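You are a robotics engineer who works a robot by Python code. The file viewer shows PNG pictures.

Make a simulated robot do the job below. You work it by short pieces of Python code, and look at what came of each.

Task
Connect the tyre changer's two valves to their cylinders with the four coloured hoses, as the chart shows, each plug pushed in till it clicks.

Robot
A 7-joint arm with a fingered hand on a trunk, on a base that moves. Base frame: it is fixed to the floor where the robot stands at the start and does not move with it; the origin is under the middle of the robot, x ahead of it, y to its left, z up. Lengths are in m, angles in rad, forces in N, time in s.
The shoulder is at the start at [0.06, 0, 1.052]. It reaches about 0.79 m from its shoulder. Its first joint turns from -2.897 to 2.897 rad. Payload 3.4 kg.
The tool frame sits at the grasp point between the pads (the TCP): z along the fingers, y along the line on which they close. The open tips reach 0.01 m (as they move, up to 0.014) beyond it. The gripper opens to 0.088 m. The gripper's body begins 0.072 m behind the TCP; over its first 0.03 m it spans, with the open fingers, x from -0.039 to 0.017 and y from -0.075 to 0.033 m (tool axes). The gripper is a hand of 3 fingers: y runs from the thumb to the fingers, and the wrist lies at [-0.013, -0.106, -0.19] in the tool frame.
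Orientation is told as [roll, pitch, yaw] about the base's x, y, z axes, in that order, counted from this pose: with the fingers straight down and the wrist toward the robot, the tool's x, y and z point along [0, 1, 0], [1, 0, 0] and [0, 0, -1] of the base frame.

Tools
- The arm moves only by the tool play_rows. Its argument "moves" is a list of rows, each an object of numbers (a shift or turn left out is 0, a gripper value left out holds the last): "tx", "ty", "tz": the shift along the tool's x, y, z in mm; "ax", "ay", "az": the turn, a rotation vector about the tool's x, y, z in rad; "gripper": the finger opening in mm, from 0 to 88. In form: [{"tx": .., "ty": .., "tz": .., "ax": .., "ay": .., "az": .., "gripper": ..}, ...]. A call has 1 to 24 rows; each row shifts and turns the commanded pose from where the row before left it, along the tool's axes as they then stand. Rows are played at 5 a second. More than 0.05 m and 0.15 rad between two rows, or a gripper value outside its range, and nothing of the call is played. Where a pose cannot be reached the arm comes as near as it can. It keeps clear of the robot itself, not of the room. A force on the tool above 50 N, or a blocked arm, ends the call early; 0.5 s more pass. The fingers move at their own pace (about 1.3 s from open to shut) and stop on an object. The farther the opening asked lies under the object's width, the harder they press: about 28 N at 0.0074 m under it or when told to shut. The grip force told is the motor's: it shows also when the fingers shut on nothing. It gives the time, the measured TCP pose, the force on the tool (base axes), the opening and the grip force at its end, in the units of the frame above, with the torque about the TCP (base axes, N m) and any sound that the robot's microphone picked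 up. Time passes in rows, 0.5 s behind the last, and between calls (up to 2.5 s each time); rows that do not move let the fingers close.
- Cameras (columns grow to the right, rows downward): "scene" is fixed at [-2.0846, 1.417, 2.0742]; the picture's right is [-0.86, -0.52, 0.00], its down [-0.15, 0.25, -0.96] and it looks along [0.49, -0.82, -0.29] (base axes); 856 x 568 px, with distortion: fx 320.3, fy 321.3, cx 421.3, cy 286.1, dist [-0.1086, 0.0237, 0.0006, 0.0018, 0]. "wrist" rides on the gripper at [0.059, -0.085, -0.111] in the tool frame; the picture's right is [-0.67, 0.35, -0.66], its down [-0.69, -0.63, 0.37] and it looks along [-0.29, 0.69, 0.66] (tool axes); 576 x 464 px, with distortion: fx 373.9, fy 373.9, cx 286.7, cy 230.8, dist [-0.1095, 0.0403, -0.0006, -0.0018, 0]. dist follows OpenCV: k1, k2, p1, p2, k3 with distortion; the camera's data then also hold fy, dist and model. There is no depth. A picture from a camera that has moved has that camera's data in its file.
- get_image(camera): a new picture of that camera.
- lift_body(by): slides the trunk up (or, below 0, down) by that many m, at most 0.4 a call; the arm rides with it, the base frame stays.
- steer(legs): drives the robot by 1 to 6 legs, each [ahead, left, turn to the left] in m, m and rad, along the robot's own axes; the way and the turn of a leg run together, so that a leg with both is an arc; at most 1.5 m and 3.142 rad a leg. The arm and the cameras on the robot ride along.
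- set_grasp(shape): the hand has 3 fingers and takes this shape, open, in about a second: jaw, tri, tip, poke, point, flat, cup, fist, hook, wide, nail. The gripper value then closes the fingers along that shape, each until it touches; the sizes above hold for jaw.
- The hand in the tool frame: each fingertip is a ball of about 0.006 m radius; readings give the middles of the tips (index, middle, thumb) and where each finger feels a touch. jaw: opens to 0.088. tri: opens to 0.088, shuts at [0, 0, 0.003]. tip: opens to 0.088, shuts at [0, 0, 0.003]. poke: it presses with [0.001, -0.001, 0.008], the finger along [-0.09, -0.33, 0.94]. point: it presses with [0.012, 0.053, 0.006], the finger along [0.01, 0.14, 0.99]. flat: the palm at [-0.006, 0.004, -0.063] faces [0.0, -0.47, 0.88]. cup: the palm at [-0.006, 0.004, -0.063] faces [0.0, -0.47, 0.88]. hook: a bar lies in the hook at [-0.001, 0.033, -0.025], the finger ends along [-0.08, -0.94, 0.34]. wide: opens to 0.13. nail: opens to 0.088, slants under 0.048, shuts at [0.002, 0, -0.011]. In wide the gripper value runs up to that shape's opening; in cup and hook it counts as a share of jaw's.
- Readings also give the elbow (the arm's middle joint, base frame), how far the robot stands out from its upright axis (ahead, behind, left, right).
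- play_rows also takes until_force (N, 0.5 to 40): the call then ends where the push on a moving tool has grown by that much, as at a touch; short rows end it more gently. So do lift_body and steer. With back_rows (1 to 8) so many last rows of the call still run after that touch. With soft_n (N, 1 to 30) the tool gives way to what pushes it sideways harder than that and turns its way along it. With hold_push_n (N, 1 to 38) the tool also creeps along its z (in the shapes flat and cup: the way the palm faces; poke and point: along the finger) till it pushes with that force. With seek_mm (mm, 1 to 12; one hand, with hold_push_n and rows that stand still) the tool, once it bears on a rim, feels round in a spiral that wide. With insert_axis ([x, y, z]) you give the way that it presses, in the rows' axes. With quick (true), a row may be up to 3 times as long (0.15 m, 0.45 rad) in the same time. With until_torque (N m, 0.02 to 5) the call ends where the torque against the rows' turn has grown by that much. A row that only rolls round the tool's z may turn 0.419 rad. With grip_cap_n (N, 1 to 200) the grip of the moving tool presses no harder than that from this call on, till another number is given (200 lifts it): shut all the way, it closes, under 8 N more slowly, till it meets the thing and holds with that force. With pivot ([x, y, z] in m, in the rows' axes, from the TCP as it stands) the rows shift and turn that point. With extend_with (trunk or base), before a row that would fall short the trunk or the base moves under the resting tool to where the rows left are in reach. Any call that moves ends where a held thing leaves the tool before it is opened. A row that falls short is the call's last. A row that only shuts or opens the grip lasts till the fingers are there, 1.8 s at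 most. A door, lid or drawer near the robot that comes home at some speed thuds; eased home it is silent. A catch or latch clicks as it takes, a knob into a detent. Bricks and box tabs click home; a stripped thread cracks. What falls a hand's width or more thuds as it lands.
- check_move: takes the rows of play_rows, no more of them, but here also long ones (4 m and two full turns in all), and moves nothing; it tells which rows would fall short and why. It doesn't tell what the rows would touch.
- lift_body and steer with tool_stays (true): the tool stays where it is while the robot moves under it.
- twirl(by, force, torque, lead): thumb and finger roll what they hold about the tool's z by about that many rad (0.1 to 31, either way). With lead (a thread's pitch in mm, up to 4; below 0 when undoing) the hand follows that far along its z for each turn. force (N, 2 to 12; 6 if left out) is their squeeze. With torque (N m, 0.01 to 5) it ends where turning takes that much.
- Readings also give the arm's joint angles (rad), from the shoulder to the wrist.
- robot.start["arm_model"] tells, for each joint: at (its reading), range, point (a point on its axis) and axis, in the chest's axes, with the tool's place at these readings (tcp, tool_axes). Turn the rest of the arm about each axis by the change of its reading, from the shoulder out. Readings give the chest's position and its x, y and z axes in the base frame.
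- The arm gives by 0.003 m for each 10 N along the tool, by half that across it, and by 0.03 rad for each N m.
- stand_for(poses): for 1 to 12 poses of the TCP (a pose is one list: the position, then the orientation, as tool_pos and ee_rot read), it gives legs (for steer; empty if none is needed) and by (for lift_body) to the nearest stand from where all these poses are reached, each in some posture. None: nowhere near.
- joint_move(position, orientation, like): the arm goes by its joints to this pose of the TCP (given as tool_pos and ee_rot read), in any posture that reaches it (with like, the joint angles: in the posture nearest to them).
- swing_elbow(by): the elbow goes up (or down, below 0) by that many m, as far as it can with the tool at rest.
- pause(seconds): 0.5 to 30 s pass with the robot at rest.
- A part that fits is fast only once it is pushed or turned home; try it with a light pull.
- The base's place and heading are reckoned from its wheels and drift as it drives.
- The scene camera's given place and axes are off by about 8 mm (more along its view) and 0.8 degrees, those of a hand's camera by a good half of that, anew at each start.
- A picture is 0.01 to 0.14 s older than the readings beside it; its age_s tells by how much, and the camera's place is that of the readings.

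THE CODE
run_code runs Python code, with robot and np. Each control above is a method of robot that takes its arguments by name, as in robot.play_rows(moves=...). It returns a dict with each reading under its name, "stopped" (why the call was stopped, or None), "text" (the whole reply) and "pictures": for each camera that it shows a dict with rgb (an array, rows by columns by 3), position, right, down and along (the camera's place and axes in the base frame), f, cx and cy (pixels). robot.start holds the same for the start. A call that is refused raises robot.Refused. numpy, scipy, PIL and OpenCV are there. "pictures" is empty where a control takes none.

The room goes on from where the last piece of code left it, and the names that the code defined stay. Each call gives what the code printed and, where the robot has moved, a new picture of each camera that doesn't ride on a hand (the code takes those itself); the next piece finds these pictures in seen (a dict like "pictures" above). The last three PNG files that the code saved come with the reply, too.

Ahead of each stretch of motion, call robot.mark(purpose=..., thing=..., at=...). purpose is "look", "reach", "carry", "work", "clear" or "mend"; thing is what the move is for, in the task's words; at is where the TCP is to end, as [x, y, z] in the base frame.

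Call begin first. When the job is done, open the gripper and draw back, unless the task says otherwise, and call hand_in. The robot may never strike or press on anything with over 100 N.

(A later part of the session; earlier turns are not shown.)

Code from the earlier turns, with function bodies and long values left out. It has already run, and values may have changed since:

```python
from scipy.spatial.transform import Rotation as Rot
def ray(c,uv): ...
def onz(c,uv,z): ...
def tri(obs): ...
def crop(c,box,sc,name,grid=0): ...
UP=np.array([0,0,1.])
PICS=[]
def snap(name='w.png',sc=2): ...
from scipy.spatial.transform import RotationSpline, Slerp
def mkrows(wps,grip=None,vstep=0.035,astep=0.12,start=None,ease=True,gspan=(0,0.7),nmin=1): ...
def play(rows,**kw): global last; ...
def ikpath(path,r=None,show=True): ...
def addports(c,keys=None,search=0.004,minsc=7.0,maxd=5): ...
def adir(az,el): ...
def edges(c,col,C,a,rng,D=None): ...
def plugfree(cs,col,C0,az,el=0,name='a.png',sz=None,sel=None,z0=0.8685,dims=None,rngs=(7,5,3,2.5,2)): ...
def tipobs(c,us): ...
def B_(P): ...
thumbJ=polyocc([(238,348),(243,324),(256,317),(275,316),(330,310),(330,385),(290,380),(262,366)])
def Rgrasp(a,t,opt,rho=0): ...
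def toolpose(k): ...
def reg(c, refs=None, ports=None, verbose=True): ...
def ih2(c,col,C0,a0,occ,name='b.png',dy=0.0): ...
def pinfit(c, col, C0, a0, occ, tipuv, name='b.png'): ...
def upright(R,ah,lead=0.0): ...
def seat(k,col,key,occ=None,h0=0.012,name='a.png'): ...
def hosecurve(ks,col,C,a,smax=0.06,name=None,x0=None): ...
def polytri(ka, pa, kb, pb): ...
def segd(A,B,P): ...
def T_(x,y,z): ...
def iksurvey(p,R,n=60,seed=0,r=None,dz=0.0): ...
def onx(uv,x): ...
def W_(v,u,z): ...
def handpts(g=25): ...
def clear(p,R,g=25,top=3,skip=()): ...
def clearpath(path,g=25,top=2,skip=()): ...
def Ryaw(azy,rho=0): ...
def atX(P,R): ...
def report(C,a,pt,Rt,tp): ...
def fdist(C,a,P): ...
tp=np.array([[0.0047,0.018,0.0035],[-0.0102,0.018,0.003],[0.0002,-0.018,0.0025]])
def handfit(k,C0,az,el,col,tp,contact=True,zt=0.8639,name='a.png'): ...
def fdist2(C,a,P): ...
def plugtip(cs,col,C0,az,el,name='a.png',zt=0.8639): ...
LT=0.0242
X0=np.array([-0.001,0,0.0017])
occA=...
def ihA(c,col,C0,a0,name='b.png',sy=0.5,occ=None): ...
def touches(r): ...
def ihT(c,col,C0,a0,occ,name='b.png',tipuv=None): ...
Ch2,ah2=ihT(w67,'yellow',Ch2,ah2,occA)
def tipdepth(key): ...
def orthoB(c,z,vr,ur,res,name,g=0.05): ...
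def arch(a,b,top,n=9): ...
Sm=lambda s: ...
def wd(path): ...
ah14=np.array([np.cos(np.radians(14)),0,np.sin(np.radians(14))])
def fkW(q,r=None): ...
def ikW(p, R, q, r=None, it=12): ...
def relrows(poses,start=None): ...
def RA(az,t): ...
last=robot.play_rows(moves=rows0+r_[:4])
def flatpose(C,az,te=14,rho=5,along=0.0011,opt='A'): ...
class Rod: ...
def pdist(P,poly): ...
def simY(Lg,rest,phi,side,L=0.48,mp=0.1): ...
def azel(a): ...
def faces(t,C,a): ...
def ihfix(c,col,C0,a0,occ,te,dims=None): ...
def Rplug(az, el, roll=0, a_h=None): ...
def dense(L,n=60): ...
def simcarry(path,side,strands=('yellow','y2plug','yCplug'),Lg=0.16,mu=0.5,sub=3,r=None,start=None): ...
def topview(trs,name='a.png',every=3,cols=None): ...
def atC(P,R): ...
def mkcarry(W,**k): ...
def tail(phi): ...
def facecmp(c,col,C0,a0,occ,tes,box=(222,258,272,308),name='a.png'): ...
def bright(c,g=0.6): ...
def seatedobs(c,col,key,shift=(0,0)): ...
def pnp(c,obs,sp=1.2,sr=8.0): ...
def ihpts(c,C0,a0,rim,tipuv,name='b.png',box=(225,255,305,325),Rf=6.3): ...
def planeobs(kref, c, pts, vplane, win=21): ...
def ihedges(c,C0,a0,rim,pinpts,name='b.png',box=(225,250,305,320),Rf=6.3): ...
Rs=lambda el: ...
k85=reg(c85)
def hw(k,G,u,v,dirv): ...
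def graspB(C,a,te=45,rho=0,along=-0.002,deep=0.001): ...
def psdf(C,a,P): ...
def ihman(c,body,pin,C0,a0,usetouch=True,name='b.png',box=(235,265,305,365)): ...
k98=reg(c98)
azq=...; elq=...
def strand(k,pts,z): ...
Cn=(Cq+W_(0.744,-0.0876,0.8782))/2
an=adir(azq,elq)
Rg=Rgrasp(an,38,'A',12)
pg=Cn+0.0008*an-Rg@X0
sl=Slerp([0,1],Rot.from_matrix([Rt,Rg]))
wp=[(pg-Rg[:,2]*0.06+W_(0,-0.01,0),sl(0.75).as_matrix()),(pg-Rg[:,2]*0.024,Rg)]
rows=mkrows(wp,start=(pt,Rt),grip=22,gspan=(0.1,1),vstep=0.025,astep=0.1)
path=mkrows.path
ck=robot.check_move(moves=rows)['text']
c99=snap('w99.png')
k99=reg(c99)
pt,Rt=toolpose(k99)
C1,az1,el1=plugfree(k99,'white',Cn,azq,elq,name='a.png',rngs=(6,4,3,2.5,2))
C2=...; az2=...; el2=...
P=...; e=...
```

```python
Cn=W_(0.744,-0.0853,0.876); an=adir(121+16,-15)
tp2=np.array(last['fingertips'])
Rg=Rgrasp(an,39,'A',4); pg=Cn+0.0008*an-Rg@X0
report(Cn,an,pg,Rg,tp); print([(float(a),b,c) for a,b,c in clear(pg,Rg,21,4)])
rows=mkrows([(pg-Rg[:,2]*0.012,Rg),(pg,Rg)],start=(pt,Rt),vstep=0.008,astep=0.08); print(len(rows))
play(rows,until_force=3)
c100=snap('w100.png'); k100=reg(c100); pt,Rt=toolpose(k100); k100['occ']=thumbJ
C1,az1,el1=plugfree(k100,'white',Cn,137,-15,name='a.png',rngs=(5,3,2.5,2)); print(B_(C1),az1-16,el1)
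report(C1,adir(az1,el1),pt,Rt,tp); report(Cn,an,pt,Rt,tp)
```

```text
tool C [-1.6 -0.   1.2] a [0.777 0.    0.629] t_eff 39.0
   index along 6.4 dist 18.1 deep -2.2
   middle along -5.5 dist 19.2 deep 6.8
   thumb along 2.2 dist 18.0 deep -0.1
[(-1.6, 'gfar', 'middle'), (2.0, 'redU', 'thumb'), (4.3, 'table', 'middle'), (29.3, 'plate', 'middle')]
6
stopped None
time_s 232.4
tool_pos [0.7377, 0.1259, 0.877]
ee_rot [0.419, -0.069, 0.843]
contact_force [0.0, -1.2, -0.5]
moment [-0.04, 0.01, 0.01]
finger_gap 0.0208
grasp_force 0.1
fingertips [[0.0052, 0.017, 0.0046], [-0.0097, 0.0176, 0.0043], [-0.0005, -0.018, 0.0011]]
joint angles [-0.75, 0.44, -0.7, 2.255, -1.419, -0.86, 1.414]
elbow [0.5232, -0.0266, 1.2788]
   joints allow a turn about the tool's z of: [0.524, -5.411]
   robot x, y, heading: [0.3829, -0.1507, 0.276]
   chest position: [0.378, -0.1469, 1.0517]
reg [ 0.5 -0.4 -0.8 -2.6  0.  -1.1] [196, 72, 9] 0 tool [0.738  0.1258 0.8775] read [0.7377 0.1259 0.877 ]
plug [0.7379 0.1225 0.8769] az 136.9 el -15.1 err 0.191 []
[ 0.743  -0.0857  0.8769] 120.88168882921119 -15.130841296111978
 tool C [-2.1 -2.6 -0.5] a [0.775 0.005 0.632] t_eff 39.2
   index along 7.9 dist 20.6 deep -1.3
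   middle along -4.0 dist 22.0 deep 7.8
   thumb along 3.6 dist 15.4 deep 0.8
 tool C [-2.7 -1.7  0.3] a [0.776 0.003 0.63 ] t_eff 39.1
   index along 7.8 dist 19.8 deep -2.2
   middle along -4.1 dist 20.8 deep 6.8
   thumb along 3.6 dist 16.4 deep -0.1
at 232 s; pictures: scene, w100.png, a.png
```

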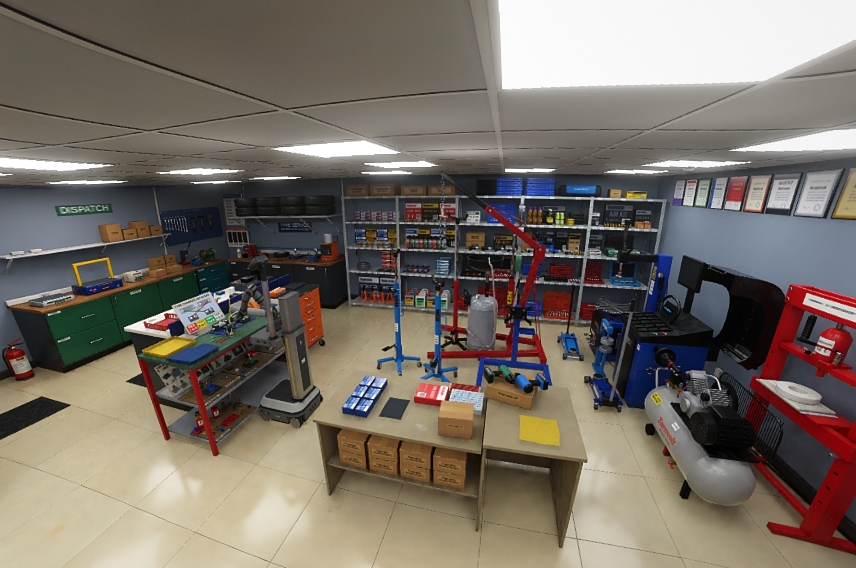

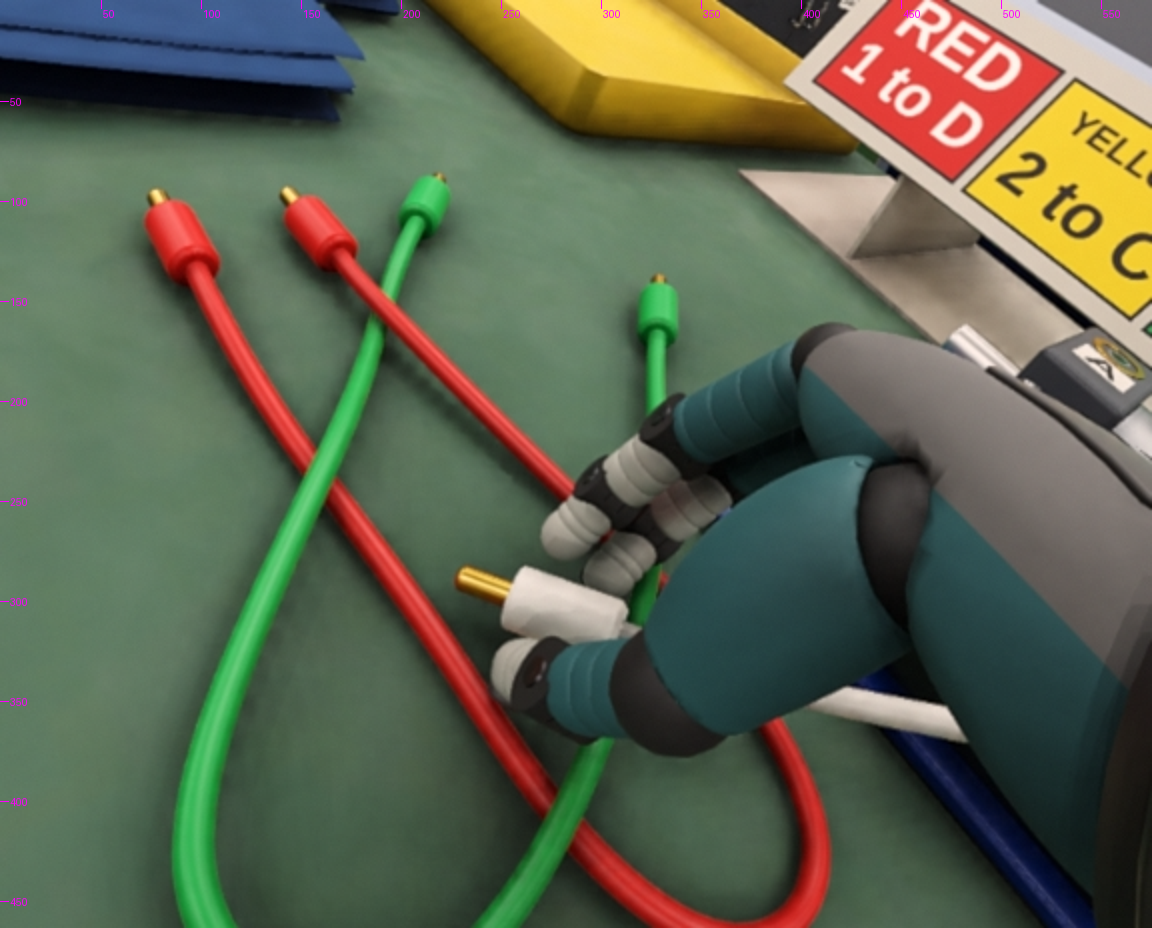

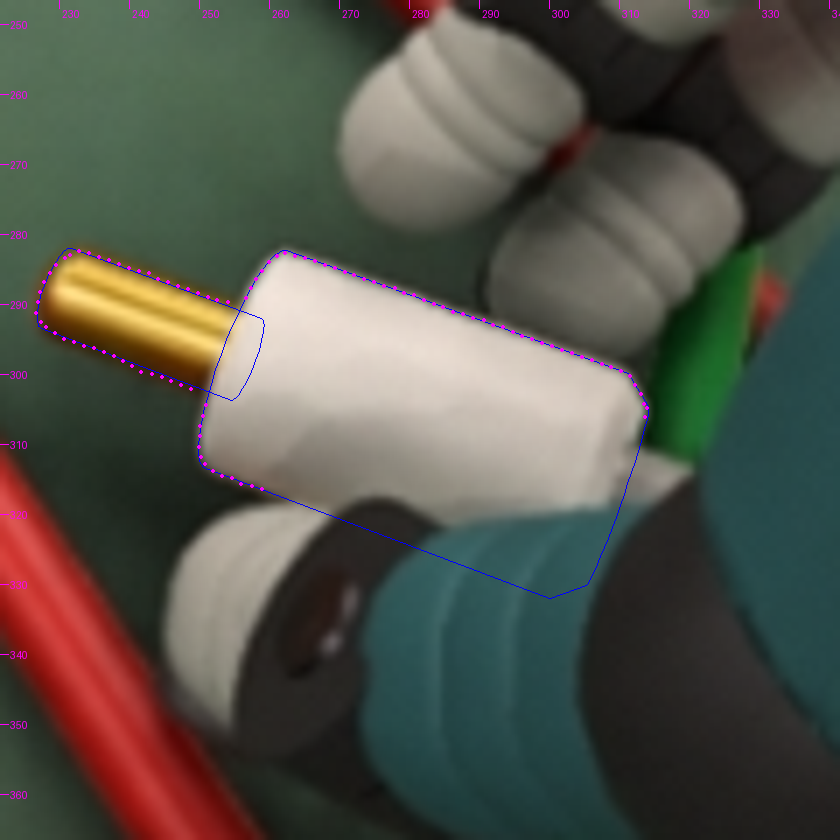

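```python
robot.mark(purpose='work',thing="white hose's second plug",at=[float(x) for x in pg])
play([dict(tx=-1.1,ty=-1.2,tz=-0.5),{},dict(gripper=0),{}],grip_cap_n=22)
c101=snap('w101.png'); k101=reg(c101); pt,Rt=toolpose(k101)
Ch,ah=ihT(c101,'white',Rt.T@(Cn-pt),Rt.T@an,occA)
report(Ch,ah,np.zeros(3),np.eye(3),np.array(last['fingertips']))
```

```text
stopped None
time_s 234.1
tool_pos [0.7371, 0.1237, 0.8769]
ee_rot [0.422, -0.067, 0.843]
contact_force [-0.2, 1.0, 0.7]
moment [-0.02, 0.04, -0.01]
finger_gap 0.0045
grasp_force 21.8
fingertips [[0.005, 0.0053, 0.003], [-0.0082, 0.0076, 0.0045], [-0.0005, -0.0111, 0.0022]]
joint angles [-0.745, 0.438, -0.703, 2.26, -1.422, -0.864, 1.408]
elbow [0.5261, -0.0276, 1.2788]
   mean force: [-0.12, 0.41, 0.06]
   touch: [[0.0038, 0.0016, 0.0044], [-0.0076, 0.0057, 0.0031], [-0.0007, -0.0085, 0.0031]]
   joints allow a turn about the tool's z of: [0.524, -5.411]
   robot x, y, heading: [0.3829, -0.1507, 0.276]
   chest position: [0.3779, -0.147, 1.0518]
reg [-0.1  0.2 -0.3  0.1  1.5 -0.9] [272, 198, 70, 11] 0 tool [0.7371 0.1234 0.8778] read [0.7371 0.1237 0.8769]
inhand 0.878 C [-0.4 -1.5 -0.8] a [ 0.877 -0.367  0.308] t_eff 19.4 tip [ 20.9 -10.3   6.7] res [-1.5 -0.8  0.1  1.5 -1.5  0.9]
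 tool C [-0.4 -1.5 -0.8] a [ 0.877 -0.367  0.308] t_eff 19.4
   index along 3.4 dist 8.8 deep 1.7
   middle along -8.6 dist 9.9 deep 7.1
   thumb along 4.3 dist 9.1 deep 2.7
at 234 s; pictures: scene, w101.png, b.png
```

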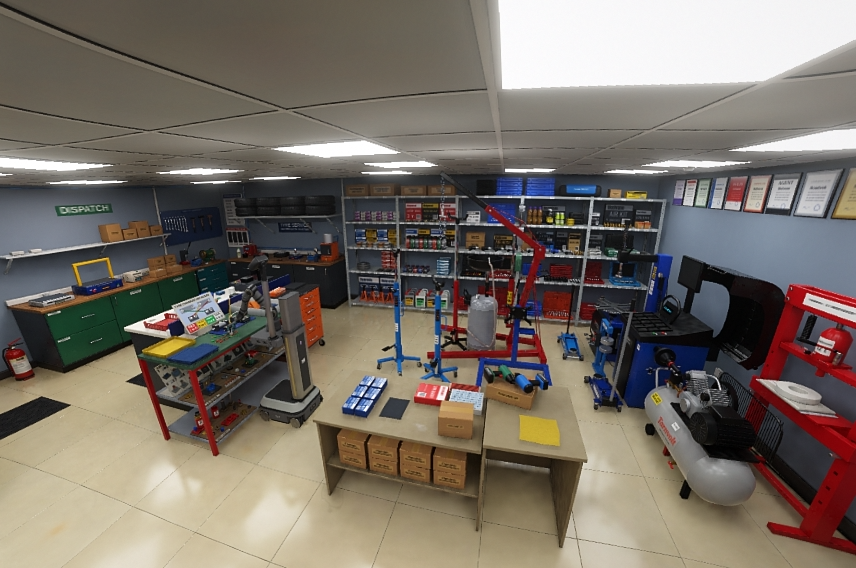

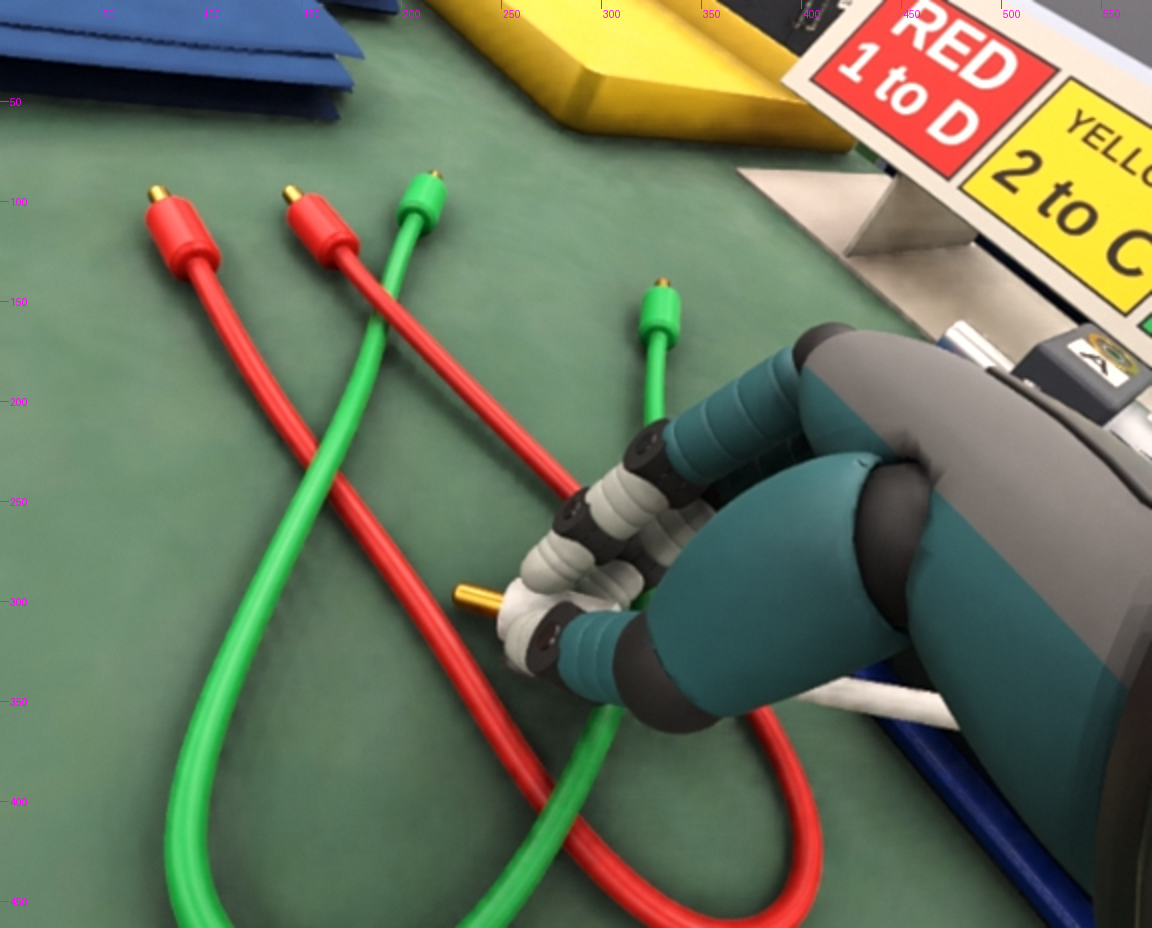

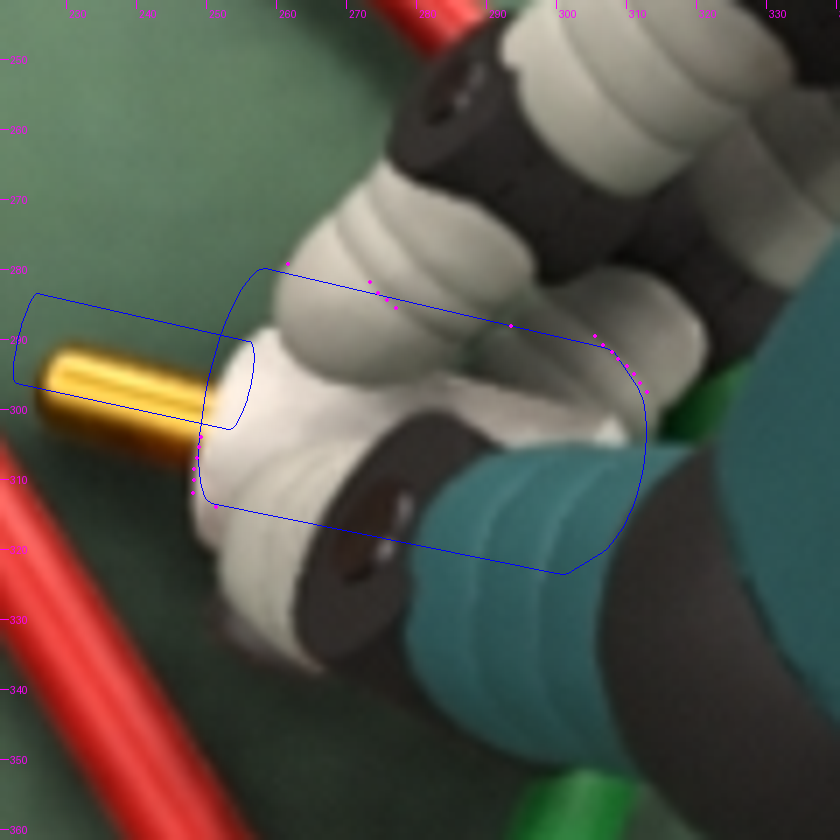

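```python
body=np.array([(258,288.4),(255,290.5),(252,295.5),(248.3,309),(248.3,314),(249.3,318),(284,295.3),(292,297.3),(300,299.3),(307.5,301.3),(309.8,304)])
pin=np.array([(230,291.6),(240,293.8),(248,295.8),(227.3,294),(225.8,299),(227,302.3),(236,305),(245,307.5)])
for ut in (False,True):
    C_,a_=ihman(c101,body,pin,Rt.T@(Cn-pt)+[0,-0.002,0.001],Rt.T@an,ut,box=(215,265,325,345))
    report(C_,a_,np.zeros(3),np.eye(3),np.array(last['fingertips']))
```

```text
C [-3.7 -2.2  3. ] a [0.671 0.001 0.741] te 47.8 tip [12.5 -2.2 20.9] res [-0.3 -0.  -0.1] rms 0.61 sd [0.4 0.7 0.9 0.7 0.8]
 tool C [-3.7 -2.2  3. ] a [0.671 0.001 0.741] t_eff 47.8
   index along 5.9 dist 9.9 deep -6.4
   middle along -1.8 dist 10.7 deep 4.3
   thumb along 1.6 dist 9.4 deep -2.9
C [-4.1 -1.6  3.7] a [ 0.678 -0.01   0.735] te 47.3 tip [12.3 -1.9 21.5] res [-0.4  1.6  1.3] rms 0.73 sd [0.2 0.3 0.4 0.6 0.8]
 tool C [-4.1 -1.6  3.7] a [ 0.678 -0.01   0.735] t_eff 47.3
   index along 5.6 dist 10.0 deep -7.2
   middle along -2.3 dist 9.9 deep 3.6
   thumb along 1.4 dist 10.1 deep -3.7
at 234 s; pictures: b.png
```

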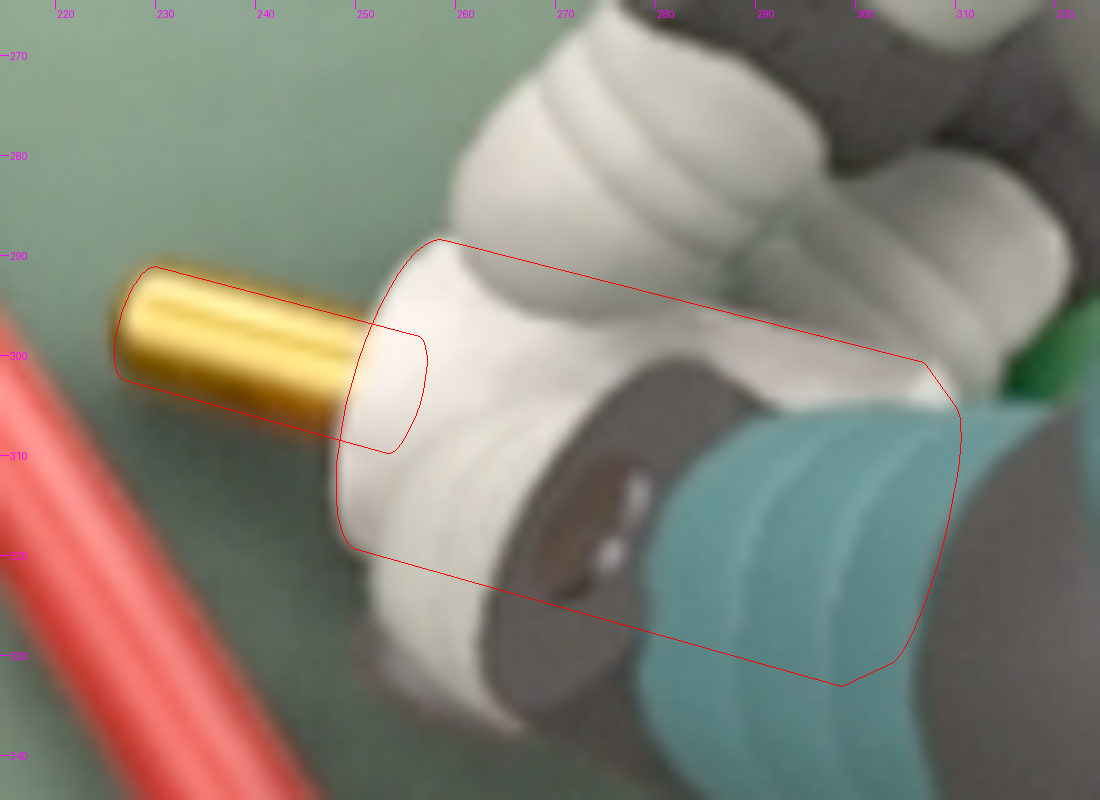

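```python
print(Ch2,ah2,ah14)
for i,c in enumerate(PICS):
    r=c['r']
    if r.get('grasp_force',0)>3 and r.get('finger_gap',0)>0.001:
        print(i,r['time_s'],B_(np.array(r['tool_pos'])).round(3),r['finger_gap'],r['grasp_force'],(np.array(r['fingertips'])[:,1:]*1e3).round(1).tolist(),[None if T is None else (np.array(T)*1e3).round(1).tolist() for T in touches(r)])
```

```text
[-0.00145065  0.00240436 -0.00057407] [ 0.72256651 -0.09093643  0.68529424] [0.97029573 0.         0.2419219 ]
5 13.4 [ 0.741 -0.427  0.872] 0.0043 28.5 [[-5.3, -3.5], [6.9, 3.2], [3.7, -2.9]] [None, None, None]
6 13.4 [ 0.741 -0.427  0.872] 0.0043 28.5 [[-5.3, -3.5], [6.9, 3.2], [3.7, -2.9]] [None, None, None]
9 20.6 [ 0.714 -0.432  0.872] 0.0103 8.3 [[11.5, 3.0], [9.0, 2.8], [-11.5, 2.1]] [[4.9, 6.5, 3.0], [-8.4, 5.1, 3.7], [1.7, -7.2, 2.8]]
15 33.7 [ 0.744 -0.431  0.86 ] 0.0097 3.2 [[9.5, -9.0], [-2.3, -45.9], [-13.0, -11.8]] [[3.1, 5.1, -9.4], None, [2.9, -8.8, -11.6]]
18 36.6 [ 0.746 -0.432  0.874] 0.0085 3.2 [[9.5, -9.0], [-3.0, -45.0], [-14.2, -11.0]] [[2.2, 5.1, -11.3], None, [1.0, -8.7, -11.8]]
19 37.4 [ 0.746 -0.432  0.874] 0.0077 5.4 [[9.5, -9.0], [-3.7, -47.8], [-13.1, -11.3]] [[2.4, 5.4, -10.8], None, [2.2, -8.9, -13.8]]
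27 59.4 [ 0.741 -0.399  0.873] 0.0057 14.0 [[8.7, 4.4], [8.7, 3.4], [-11.2, 2.1]] [[6.4, 7.5, 6.2], [-7.9, 4.8, 5.1], [-0.3, -7.7, 2.9]]
28 60.8 [ 0.74  -0.398  0.891] 0.0061 9.6 [[9.5, 4.6], [7.5, 2.8], [-11.7, 2.6]] [[4.5, 6.3, 4.3], [-7.7, 3.8, 5.0], [0.1, -7.6, 2.6]]
29 63.3 [ 0.766 -0.394  0.956] 0.0061 10.7 [[9.5, 4.6], [7.5, 2.8], [-11.7, 2.6]] [[5.2, 6.4, 4.1], [-7.8, 4.7, 4.3], [0.5, -7.8, 3.3]]
38 83.7 [ 0.777 -0.297  0.875] 0.0133 22.4 [[12.0, 3.1], [11.0, 1.9], [-7.0, 0.2]] [[2.8, 9.3, 1.4], [-7.2, 8.1, 3.8], [-0.2, -4.1, 1.1]]
39 86.6 [ 0.8   -0.26   0.959] 0.0117 21.8 [[12.5, 2.5], [11.0, 1.9], [-7.7, 1.6]] [[2.2, 8.6, 1.6], [-7.7, 7.7, 3.9], [1.2, -4.2, 1.1]]
40 88.9 [ 0.852 -0.2    0.95 ] 0.0117 22.0 [[12.5, 2.5], [11.0, 1.9], [-7.7, 1.6]] [[1.6, 9.4, 2.0], [-7.2, 8.4, 3.5], [-0.7, -4.3, 1.6]]
41 91.4 [ 0.853 -0.197  0.932] 0.0116 21.5 [[12.5, 2.5], [11.3, 2.6], [-8.0, 1.3]] [[2.3, 8.5, 1.4], [-7.2, 8.2, 3.6], [-1.5, -3.3, 0.7]]
42 94.3 [ 0.853 -0.197  0.921] 0.0125 22.0 [[11.8, 3.6], [12.4, 2.2], [-5.4, 0.8]] [[7.2, 9.6, 1.2], [-6.8, 9.5, 6.0], [0.5, -2.7, 0.6]]
43 95.7 [ 0.852 -0.197  0.924] 0.0117 21.6 [[10.5, 2.8], [10.4, 2.2], [-6.9, 1.0]] [[4.8, 9.8, 1.1], [-7.3, 9.0, 5.9], [-1.3, -3.7, 1.5]]
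60 133.0 [ 0.8   -0.274  0.876] 0.0118 22.0 [[6.7, 1.8], [12.5, 3.0], [-7.8, -0.2]] [[5.2, 6.4, 5.7], [-11.2, 10.3, 3.3], [-0.3, -4.6, 1.5]]
61 134.6 [ 0.8   -0.272  0.891] 0.0031 7.0 [[4.9, 1.8], [2.6, 1.5], [-0.5, 0.2]] [None, None, None]
65 143.9 [ 0.796 -0.274  0.872] 0.008 21.8 [[10.7, 2.6], [10.1, 2.6], [-8.7, 2.2]] [[5.5, 8.4, 2.6], [-8.5, 7.9, 0.8], [0.1, -5.1, 2.5]]
66 148.5 [ 0.956 -0.321  0.962] 0.0069 21.9 [[10.7, 2.6], [9.1, 2.9], [-8.7, 2.2]] [[4.8, 9.3, 3.0], [-7.8, 6.3, 0.7], [0.4, -5.1, 1.8]]
67 149.6 [ 0.958 -0.321  0.952] 0.0068 21.9 [[10.7, 2.6], [8.3, 3.7], [-8.7, 2.2]] [[4.9, 9.5, 3.5], [-8.0, 5.7, 1.2], [-0.8, -5.0, 2.9]]
68 151.5 [ 0.958 -0.321  0.944] 0.0069 21.8 [[10.7, 3.8], [8.3, 3.7], [-8.7, 2.2]] [[2.5, 9.1, 3.8], [-7.4, 6.1, 1.5], [0.7, -5.7, 2.3]]
69 153.3 [ 0.957 -0.32   0.939] 0.007 21.9 [[10.7, 3.8], [9.1, 3.2], [-8.4, 1.3]] [[2.1, 9.0, 3.7], [-8.8, 6.7, 0.6], [-1.5, -4.6, 1.9]]
70 154.4 [ 0.956 -0.32   0.935] 0.007 22.2 [[10.7, 3.8], [9.1, 3.2], [-8.4, 1.3]] [[3.1, 9.0, 4.4], [-8.7, 7.6, 1.0], [-1.3, -4.2, 2.1]]
71 155.7 [ 0.958 -0.321  0.937] 0.0068 22.1 [[10.7, 3.8], [7.4, 2.5], [-8.3, 1.7]] [[3.0, 9.0, 2.7], [-8.5, 6.0, 0.8], [0.7, -4.2, 2.0]]
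75 168.9 [0.62  0.061 0.871] 0.0079 22.1 [[7.8, 3.5], [10.7, 2.4], [-10.7, 2.1]] [[4.7, 5.6, 3.7], [-9.0, 6.0, 2.8], [-0.2, -7.8, 1.8]]
76 171.4 [0.658 0.037 1.001] 0.0069 22.1 [[8.6, 4.5], [10.7, 2.4], [-10.7, 2.1]] [[3.5, 6.3, 3.9], [-8.0, 5.6, 3.2], [-0.1, -6.5, 1.3]]
77 177.5 [ 0.856 -0.399  0.943] 0.0067 15.6 [[6.8, 3.8], [8.7, 1.7], [-13.8, 2.1]] [[2.3, 3.5, 2.7], [-9.2, 5.4, 4.9], [-1.9, -9.0, 2.5]]
78 177.5 [ 0.856 -0.399  0.943] 0.0067 15.6 [[6.8, 3.8], [8.7, 1.7], [-13.8, 2.1]] [[2.3, 3.5, 2.7], [-9.2, 5.4, 4.9], [-1.9, -9.0, 2.5]]
79 178.8 [ 0.86  -0.395  0.927] 0.0057 15.5 [[8.2, 4.3], [7.8, 1.6], [-12.3, 1.7]] [[0.7, 5.0, 3.9], [-9.7, 4.7, 4.0], [-1.7, -8.5, 2.6]]
80 180.4 [ 0.86  -0.397  0.922] 0.0062 18.9 [[7.5, 3.7], [9.4, 3.0], [-12.1, 2.1]] [[4.2, 5.3, 4.3], [-9.8, 4.7, 3.7], [-1.4, -8.2, 3.6]]
81 182.3 [ 0.857 -0.397  0.925] 0.0066 21.9 [[9.3, 4.4], [8.4, 2.2], [-10.5, 2.4]] [[4.4, 6.1, 3.7], [-9.9, 6.8, 4.5], [-0.2, -7.5, 3.4]]
82 182.3 [ 0.857 -0.397  0.925] 0.0066 21.9 [[9.3, 4.4], [8.4, 2.2], [-10.5, 2.4]] [[4.4, 6.1, 3.7], [-9.9, 6.8, 4.5], [-0.2, -7.5, 3.4]]
87 199.4 [ 0.816 -0.44   0.895] 0.0055 15.1 [[9.1, 4.5], [7.9, 2.6], [-10.9, 2.3]] [[5.5, 6.3, 3.2], [-6.4, 6.5, 8.4], [0.2, -6.7, 3.3]]
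100 234.1 [ 0.743 -0.084  0.877] 0.0045 21.8 [[5.3, 3.0], [7.6, 4.5], [-11.1, 2.2]] [[3.8, 1.6, 4.4], [-7.6, 5.7, 3.1], [-0.7, -8.5, 3.1]]
at 234 s; pictures: none, as the robot has not moved
```

```python
Ch,ah=np.array([-0.0039,-0.0019,0.0033]),np.array([0.675,0,0.738]); tipW=pt+Rt@(Ch+LT*ah); print(B_(tipW))
robot.mark(purpose='mend',thing="white hose's second plug",at=[float(x) for x in pt])
play([dict(gripper=19),{}])
c102=snap('w102.png'); k102=reg(c102); pt,Rt=toolpose(k102); k102['occ']=thumbJ
C1,az1,el1=plugfree(k102,'white',Cn,137,-15,name='a.png',rngs=(7,5,3,2.5,2)); print(B_(C1),az1-16,el1,B_(C1+LT*adir(az1,el1)))
report(C1,adir(az1,el1),pt,Rt,tp)
```

```text
[ 0.7311 -0.0682  0.8635]
stopped None
time_s 235.3
tool_pos [0.7372, 0.1237, 0.8766]
ee_rot [0.417, -0.066, 0.842]
contact_force [-0.3, 0.2, -0.7]
moment [0.02, 0.01, 0.0]
finger_gap 0.0187
grasp_force 0.0
fingertips [[0.0045, 0.016, 0.0026], [-0.0094, 0.0161, 0.0031], [0.0, -0.0169, 0.0026]]
joint angles [-0.745, 0.438, -0.703, 2.26, -1.422, -0.864, 1.408]
elbow [0.5261, -0.0276, 1.2788]
   mean force: [-0.43, 0.04, 0.69]
   joints allow a turn about the tool's z of: [0.524, -5.411]
   robot x, y, heading: [0.3829, -0.1507, 0.276]
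   chest position: [0.378, -0.1469, 1.0517]
reg [-0.3  0.1 -0.4 -0.3  0.4 -1.3] [75, 263, 190, 73] 0 tool [0.7372 0.1232 0.8774] read [0.7372 0.1237 0.8766]
plug [0.7374 0.1206 0.8763] az 137.0 el -16.6 err 0.219 []
[ 0.7421 -0.0873  0.8763] 121.03838984964594 -16.5925596921978 [ 0.7301 -0.0674  0.8694]
 tool C [-2.1 -1.9  0.2] a [ 0.76  -0.001  0.65 ] t_eff 40.6
   index along 7.3 dist 20.0 deep -1.9
   middle along -4.4 dist 21.2 deep 7.4
   thumb along 3.3 dist 16.1 deep 0.3
at 235 s; pictures: scene, w102.png, a.png
```

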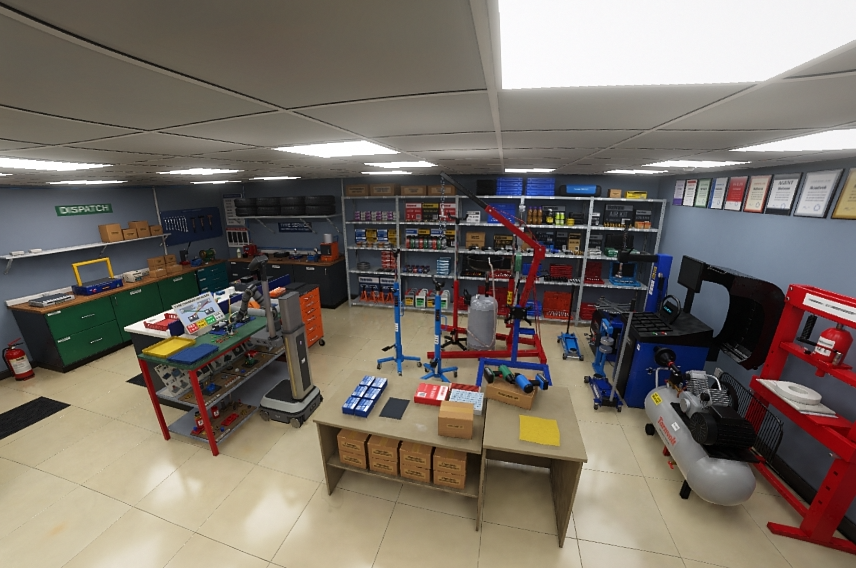

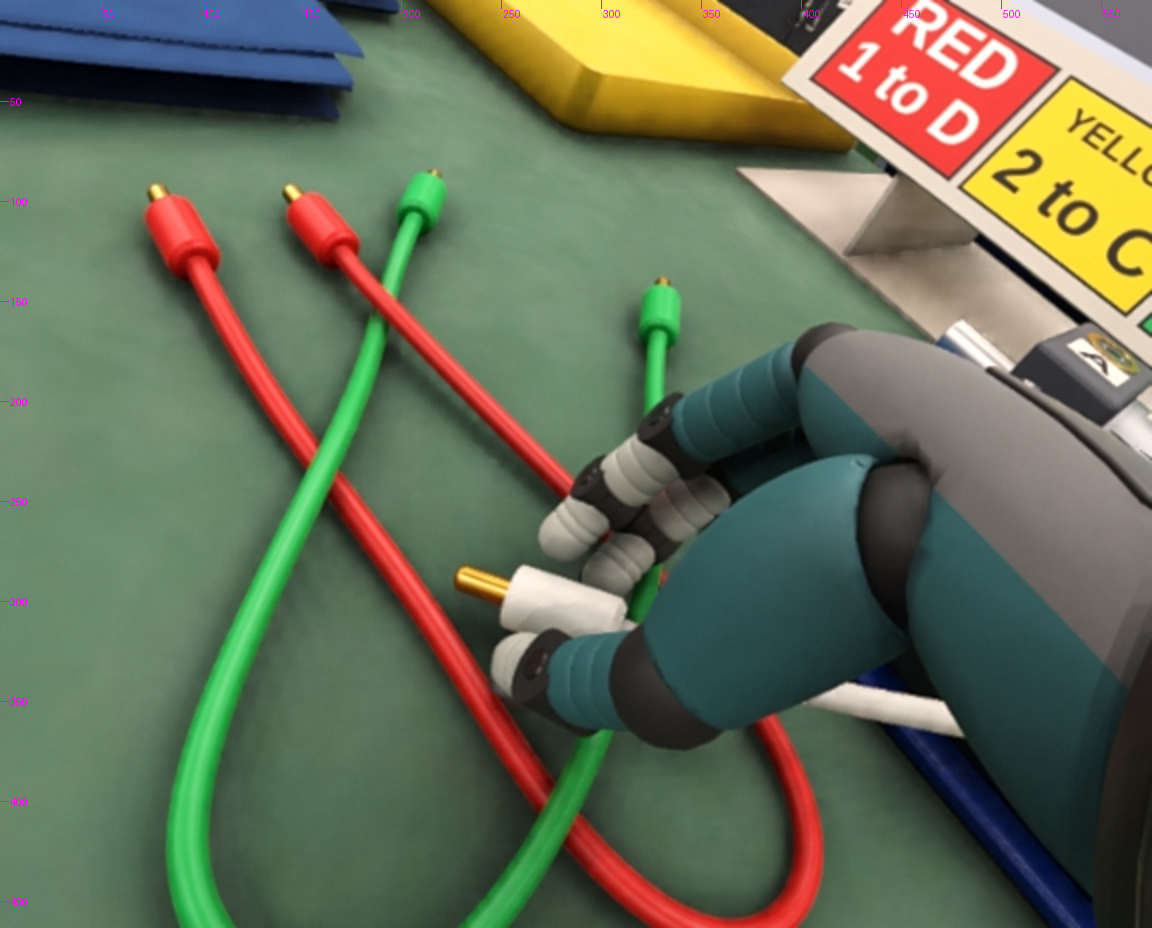

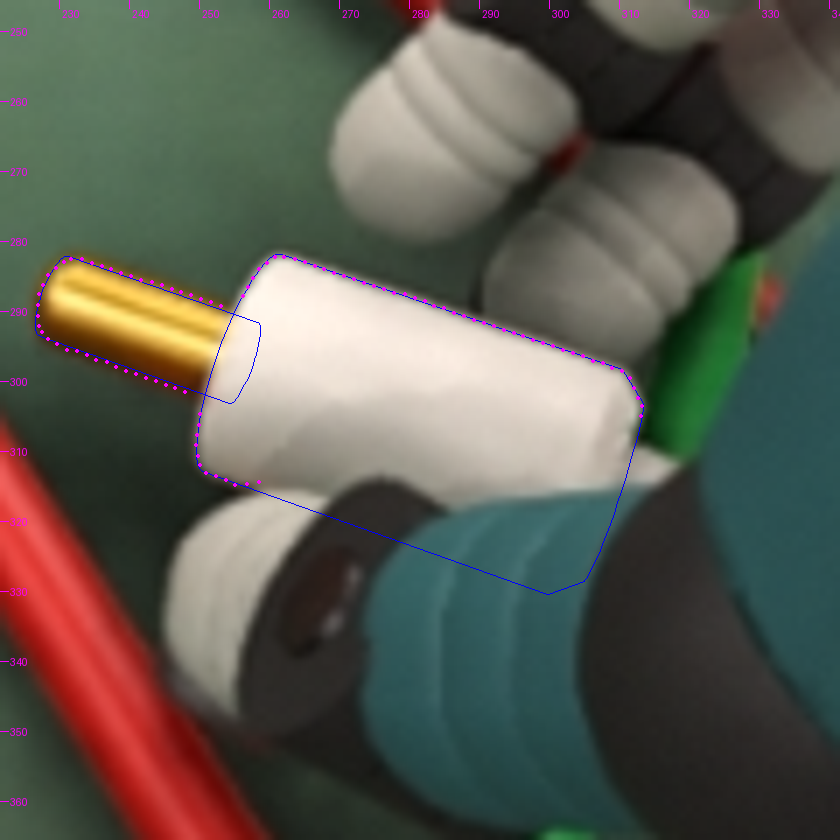

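```python
Cs=C1+ray(k102,np.array([280.,305.]))*0.0015; as_=adir(az1,el1)
p101,R101=toolpose(k101); Cd=p101+R101@Ch; ad=R101@ah
Rg=Rgrasp(as_,33,'A',3); n=np.cross(Rg.T@as_,[0,1,0]); n/=np.linalg.norm(n)
pg=Cs+0.0005*as_-Rg@(X0-0.0022*n)
report(Cs,as_,pg,Rg,tp); report(Cd,ad,pg,Rg,tp); print([(float(a),b,c) for a,b,c in clear(pg,Rg,19,4)],(Rt.T@(pg-pt)*1e3).round(1))
```

```text
tool C [-0.2 -0.  -0.4] a [0.839 0.    0.545] t_eff 33.0
   index along 6.3 dist 18.0 deep 0.6
   middle along -6.5 dist 19.8 deep 8.3
   thumb along 1.9 dist 18.1 deep 2.2
 tool C [-0.9 -0.7  1.4] a [0.768 0.003 0.641] t_eff 39.9
   index along 5.7 dist 18.8 deep -2.0
   middle along -6.1 dist 20.1 deep 7.2
   thumb along 1.5 dist 17.3 deep 0.1
[(-3.9, 'gfar', 'middle'), (-0.1, 'redU', 'thumb'), (2.1, 'table', 'middle'), (29.7, 'plate', 'middle')] [-2.5 -1.1  1.7]
at 235 s; pictures: none, as the robot has not moved
```

```python
pg=Cs+0.0009*as_-Rg@(X0-0.0019*n)
rows=mkrows([(pg,Rg)],start=(pt,Rt),vstep=0.002,astep=0.06)
play(rows+[{}],until_force=3)
if not last['stopped']:
    play([dict(gripper=0),{}],grip_cap_n=22)
c103=snap('w103.png'); k103=reg(c103); pt,Rt=toolpose(k103); print(B_(pt),B_(pg))
crop(bright(c103),(215,265,325,345),10,'a.png',5)
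```

```text
stopped None
time_s 237.5
tool_pos [0.7377, 0.1215, 0.8751]
ee_rot [0.289, -0.053, 0.843]
contact_force [0.0, 0.4, 0.2]
moment [0.01, -0.01, -0.01]
finger_gap 0.018
grasp_force 0.2
fingertips [[0.0045, 0.016, 0.0026], [-0.0092, 0.0153, 0.0034], [0.0002, -0.0164, 0.0032]]
joint angles [-0.824, 0.374, -0.714, 2.297, -1.407, -0.693, 1.356]
elbow [0.5138, -0.0342, 1.2842]
   joints allow a turn about the tool's z of: [0.524, -5.411]
   robot x, y, heading: [0.3829, -0.1507, 0.276]
   chest position: [0.378, -0.1469, 1.0517]
stopped None
time_s 239.2
tool_pos [0.7378, 0.1214, 0.8751]
ee_rot [0.289, -0.053, 0.842]
contact_force [-0.5, 0.5, -0.3]
moment [0.02, -0.01, 0.0]
finger_gap 0.0011
grasp_force 21.9
fingertips [[0.0053, -0.0005, -0.0002], [-0.0105, 0.007, 0.003], [-0.0033, 0.003, -0.0016]]
joint angles [-0.824, 0.374, -0.714, 2.297, -1.407, -0.693, 1.356]
elbow [0.5138, -0.0342, 1.2842]
   mean force: [-0.22, 0.16, 0.84]
   joints allow a turn about the tool's z of: [0.524, -5.411]
   robot x, y, heading: [0.3829, -0.1507, 0.276]
   chest position: [0.378, -0.1469, 1.0517]
reg [ 0.1  0.4  0.9 -4.   4.6  2.4] [221, 212, 217, 167] 0 tool [0.7384 0.1217 0.8757] read [0.7378 0.1214 0.8751]
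[ 0.7434 -0.0865  0.8757] [ 0.7425 -0.0862  0.8749]
at 239 s; pictures: scene, w103.png, a.png
```

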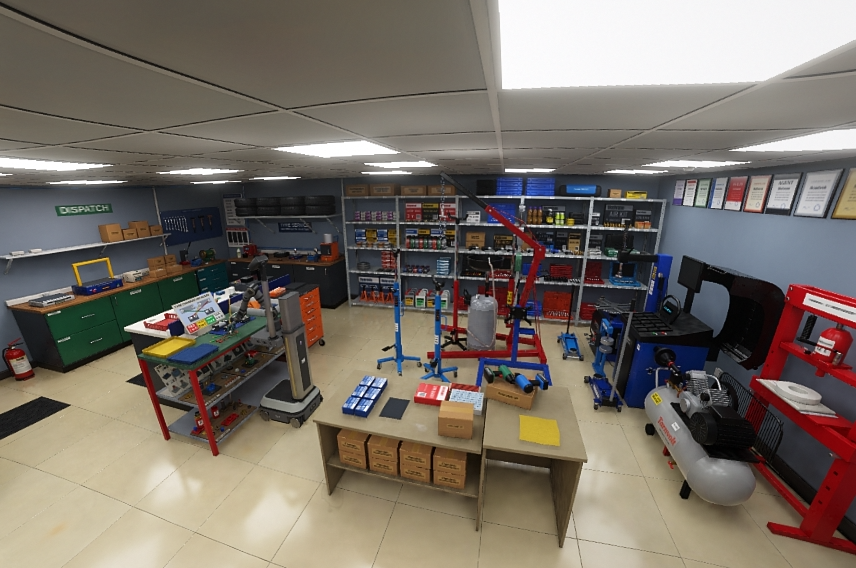

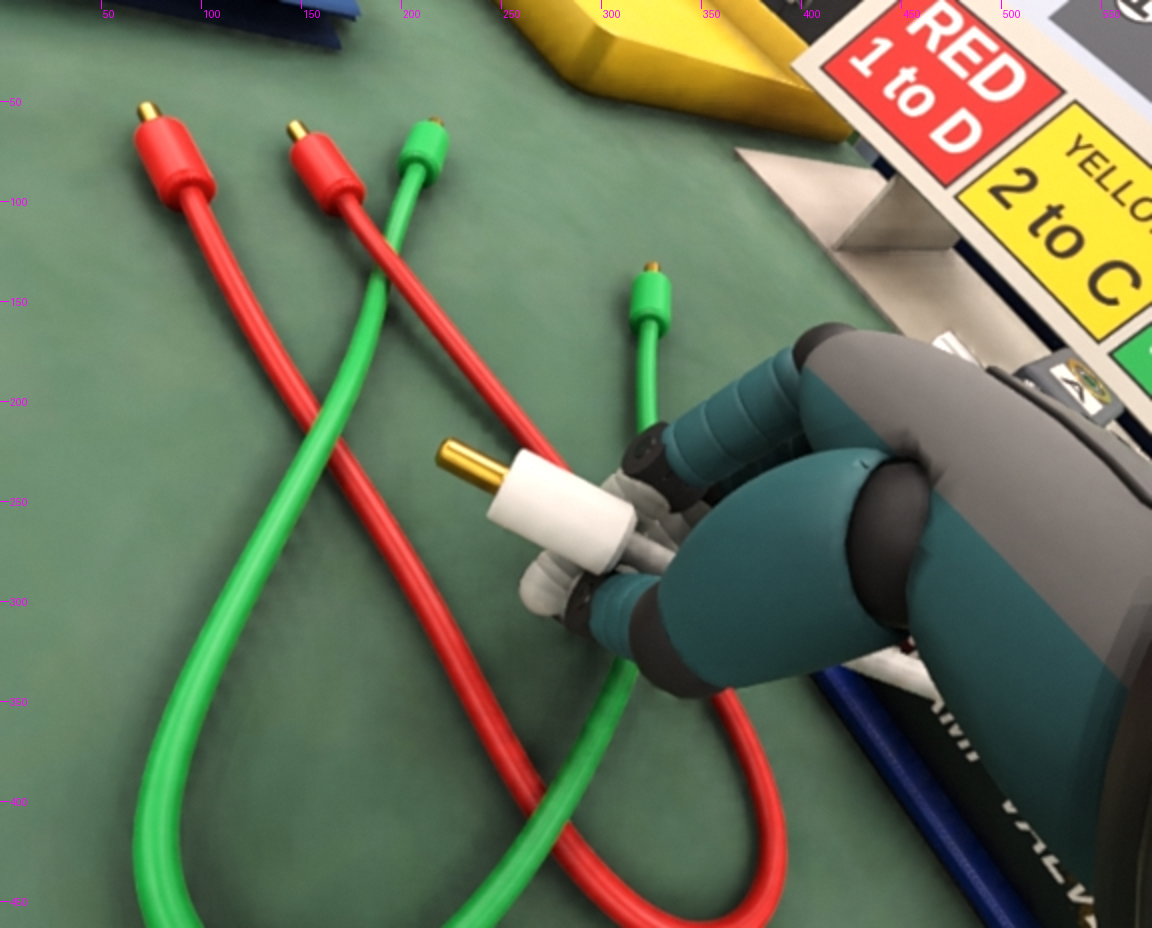

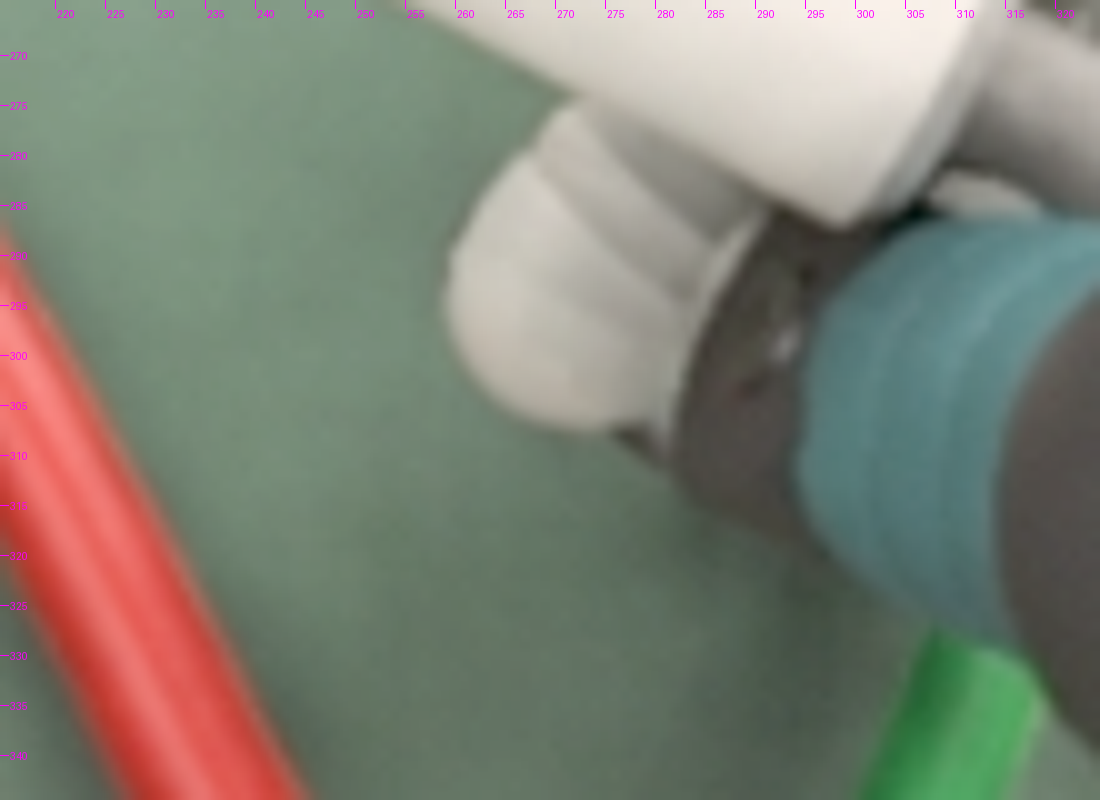

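```python
tpm=np.array([[0.0049,0.018,0.0032],[-0.0093,0.018,0.0033],[-0.0002,-0.018,0.0023]])
def graspV(C,a,te=55,opt='A',rho=0,along=0.001,off=0.0):
    # groove between index and middle finger centred on the plug; off>0 puts the hand deeper
    R=Rgrasp(a,te,opt,rho); at=R.T@a; n=np.cross(at,[0,1,0])*np.sign(at[0]); n/=np.linalg.norm(n)
    G=(tpm[0]+tpm[1])/2; G[1]=0
    return C-R@(G-along*at-off*n),R
for te in (50,55,60):
    pg,Rg=graspV(Cs,as_,te,'A',5,0.0015,0.0005); report(Cs,as_,pg,Rg,tpm); print([(float(a),b,c) for a,b,c in clear(pg,Rg,21,5)],[(float(a),b,c) for a,b,c in clear(pg,Rg,4,2)])
ikpath([(pg,Rg)]); wd([(pg,Rg)])
```

```text
tool C [-2.8  0.   1.8] a [ 0.643 -0.     0.766] t_eff 50.0
   index along 6.0 dist 18.7 deep -5.0
   middle along -3.0 dist 19.0 deep 6.0
   thumb along 2.1 dist 18.1 deep -1.6
[(-1.8, 'gfar', 'middle'), (1.8, 'redU', 'thumb'), (3.6, 'table', 'middle'), (27.9, 'plate', 'middle'), (29.3, 'V12', 'palm')] [(-2.0, 'gfar', 'middle'), (2.8, 'table', 'middle')]
 tool C [-2.7  0.   1.7] a [0.574 0.    0.819] t_eff 55.0
   index along 5.5 dist 18.8 deep -5.3
   middle along -2.5 dist 19.1 deep 6.3
   thumb along 1.9 dist 18.1 deep -1.7
[(-2.3, 'gfar', 'middle'), (1.9, 'redU', 'thumb'), (2.9, 'table', 'middle'), (24.0, 'V12', 'palm'), (26.1, 'plate', 'middle')] [(-2.4, 'gfar', 'middle'), (2.2, 'table', 'middle')]
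 tool C [-2.5  0.   1.7] a [0.5   0.    0.866] t_eff 60.0
   index along 5.0 dist 18.9 deep -5.7
   middle along -2.0 dist 19.2 deep 6.7
   thumb along 1.7 dist 18.1 deep -1.7
[(-2.7, 'gfar', 'middle'), (2.0, 'redU', 'thumb'), (2.4, 'table', 'middle'), (18.7, 'V12', 'palm'), (24.2, 'plate', 'middle')] [(-2.7, 'gfar', 'middle'), (1.6, 'table', 'middle')]
[-0.46  0.62 -0.56  2.13 -1.46 -1.23  1.51] 0.0 0.0 elbow [ 0.58 -0.03  1.25] wrist [ 0.76 -0.06  1.  ]
wrist-shoulder [0.34]
at 239 s; pictures: none, as the robot has not moved
```

```python
pg,Rg=graspV(Cs,as_,55,'A',5,0.0015,0.0005)
rows=[dict(gripper=22)]+mkrows([(pg+UP*0.003,Rg)],start=(pt,Rt),vstep=0.003,astep=0.1)
play(rows+[{}])
c104=snap('w104.png'); k104=reg(c104); pt,Rt=toolpose(k104); k104['occ']=thumbJ
C1,az1,el1=plugfree(k104,'white',Cs,137,-16,name='a.png',rngs=(9,6,4,3,2.5,2)); print(B_(C1),az1-16,el1,B_(C1+LT*adir(az1,el1)))
report(C1,adir(az1,el1),pt,Rt,tpm)
```

```text
stopped None
time_s 241.8
tool_pos [0.7357, 0.1212, 0.8808]
ee_rot [0.665, -0.086, 0.843]
contact_force [-0.7, 0.4, -0.4]
moment [-0.01, 0.0, -0.01]
finger_gap 0.0229
grasp_force 0.1
fingertips [[0.0051, 0.0178, 0.0023], [-0.0086, 0.0175, 0.0037], [0.0004, -0.0169, 0.0025]]
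joint angles [-0.569, 0.571, -0.641, 2.178, -1.436, -1.159, 1.48]
elbow [0.5617, -0.0205, 1.2586]
   joints allow a turn about the tool's z of: [1.047, -5.236]
   robot x, y, heading: [0.3829, -0.1507, 0.276]
   chest position: [0.3782, -0.1469, 1.0517]
reg [ 0.3 -0.7 -1.3 -3.2 -0.1 -2. ] [187, 203, 213, 200] 0 tool [0.7379 0.1214 0.8806] read [0.7357 0.1212 0.8808]
plug [0.7356 0.1184 0.8746] az 136.4 el -17.7 err 0.228 []
[ 0.7397 -0.0889  0.8746] 120.41133822103004 -17.652860543365186 [ 0.7281 -0.069   0.8673]
 tool C [-3.7 -4.3  4.3] a [0.563 0.002 0.827] t_eff 55.8
   index along 4.0 dist 23.6 deep -7.7
   middle along -3.9 dist 22.7 deep 4.1
   thumb along 0.3 dist 14.3 deep -4.0
at 242 s; pictures: scene, w104.png, a.png
```

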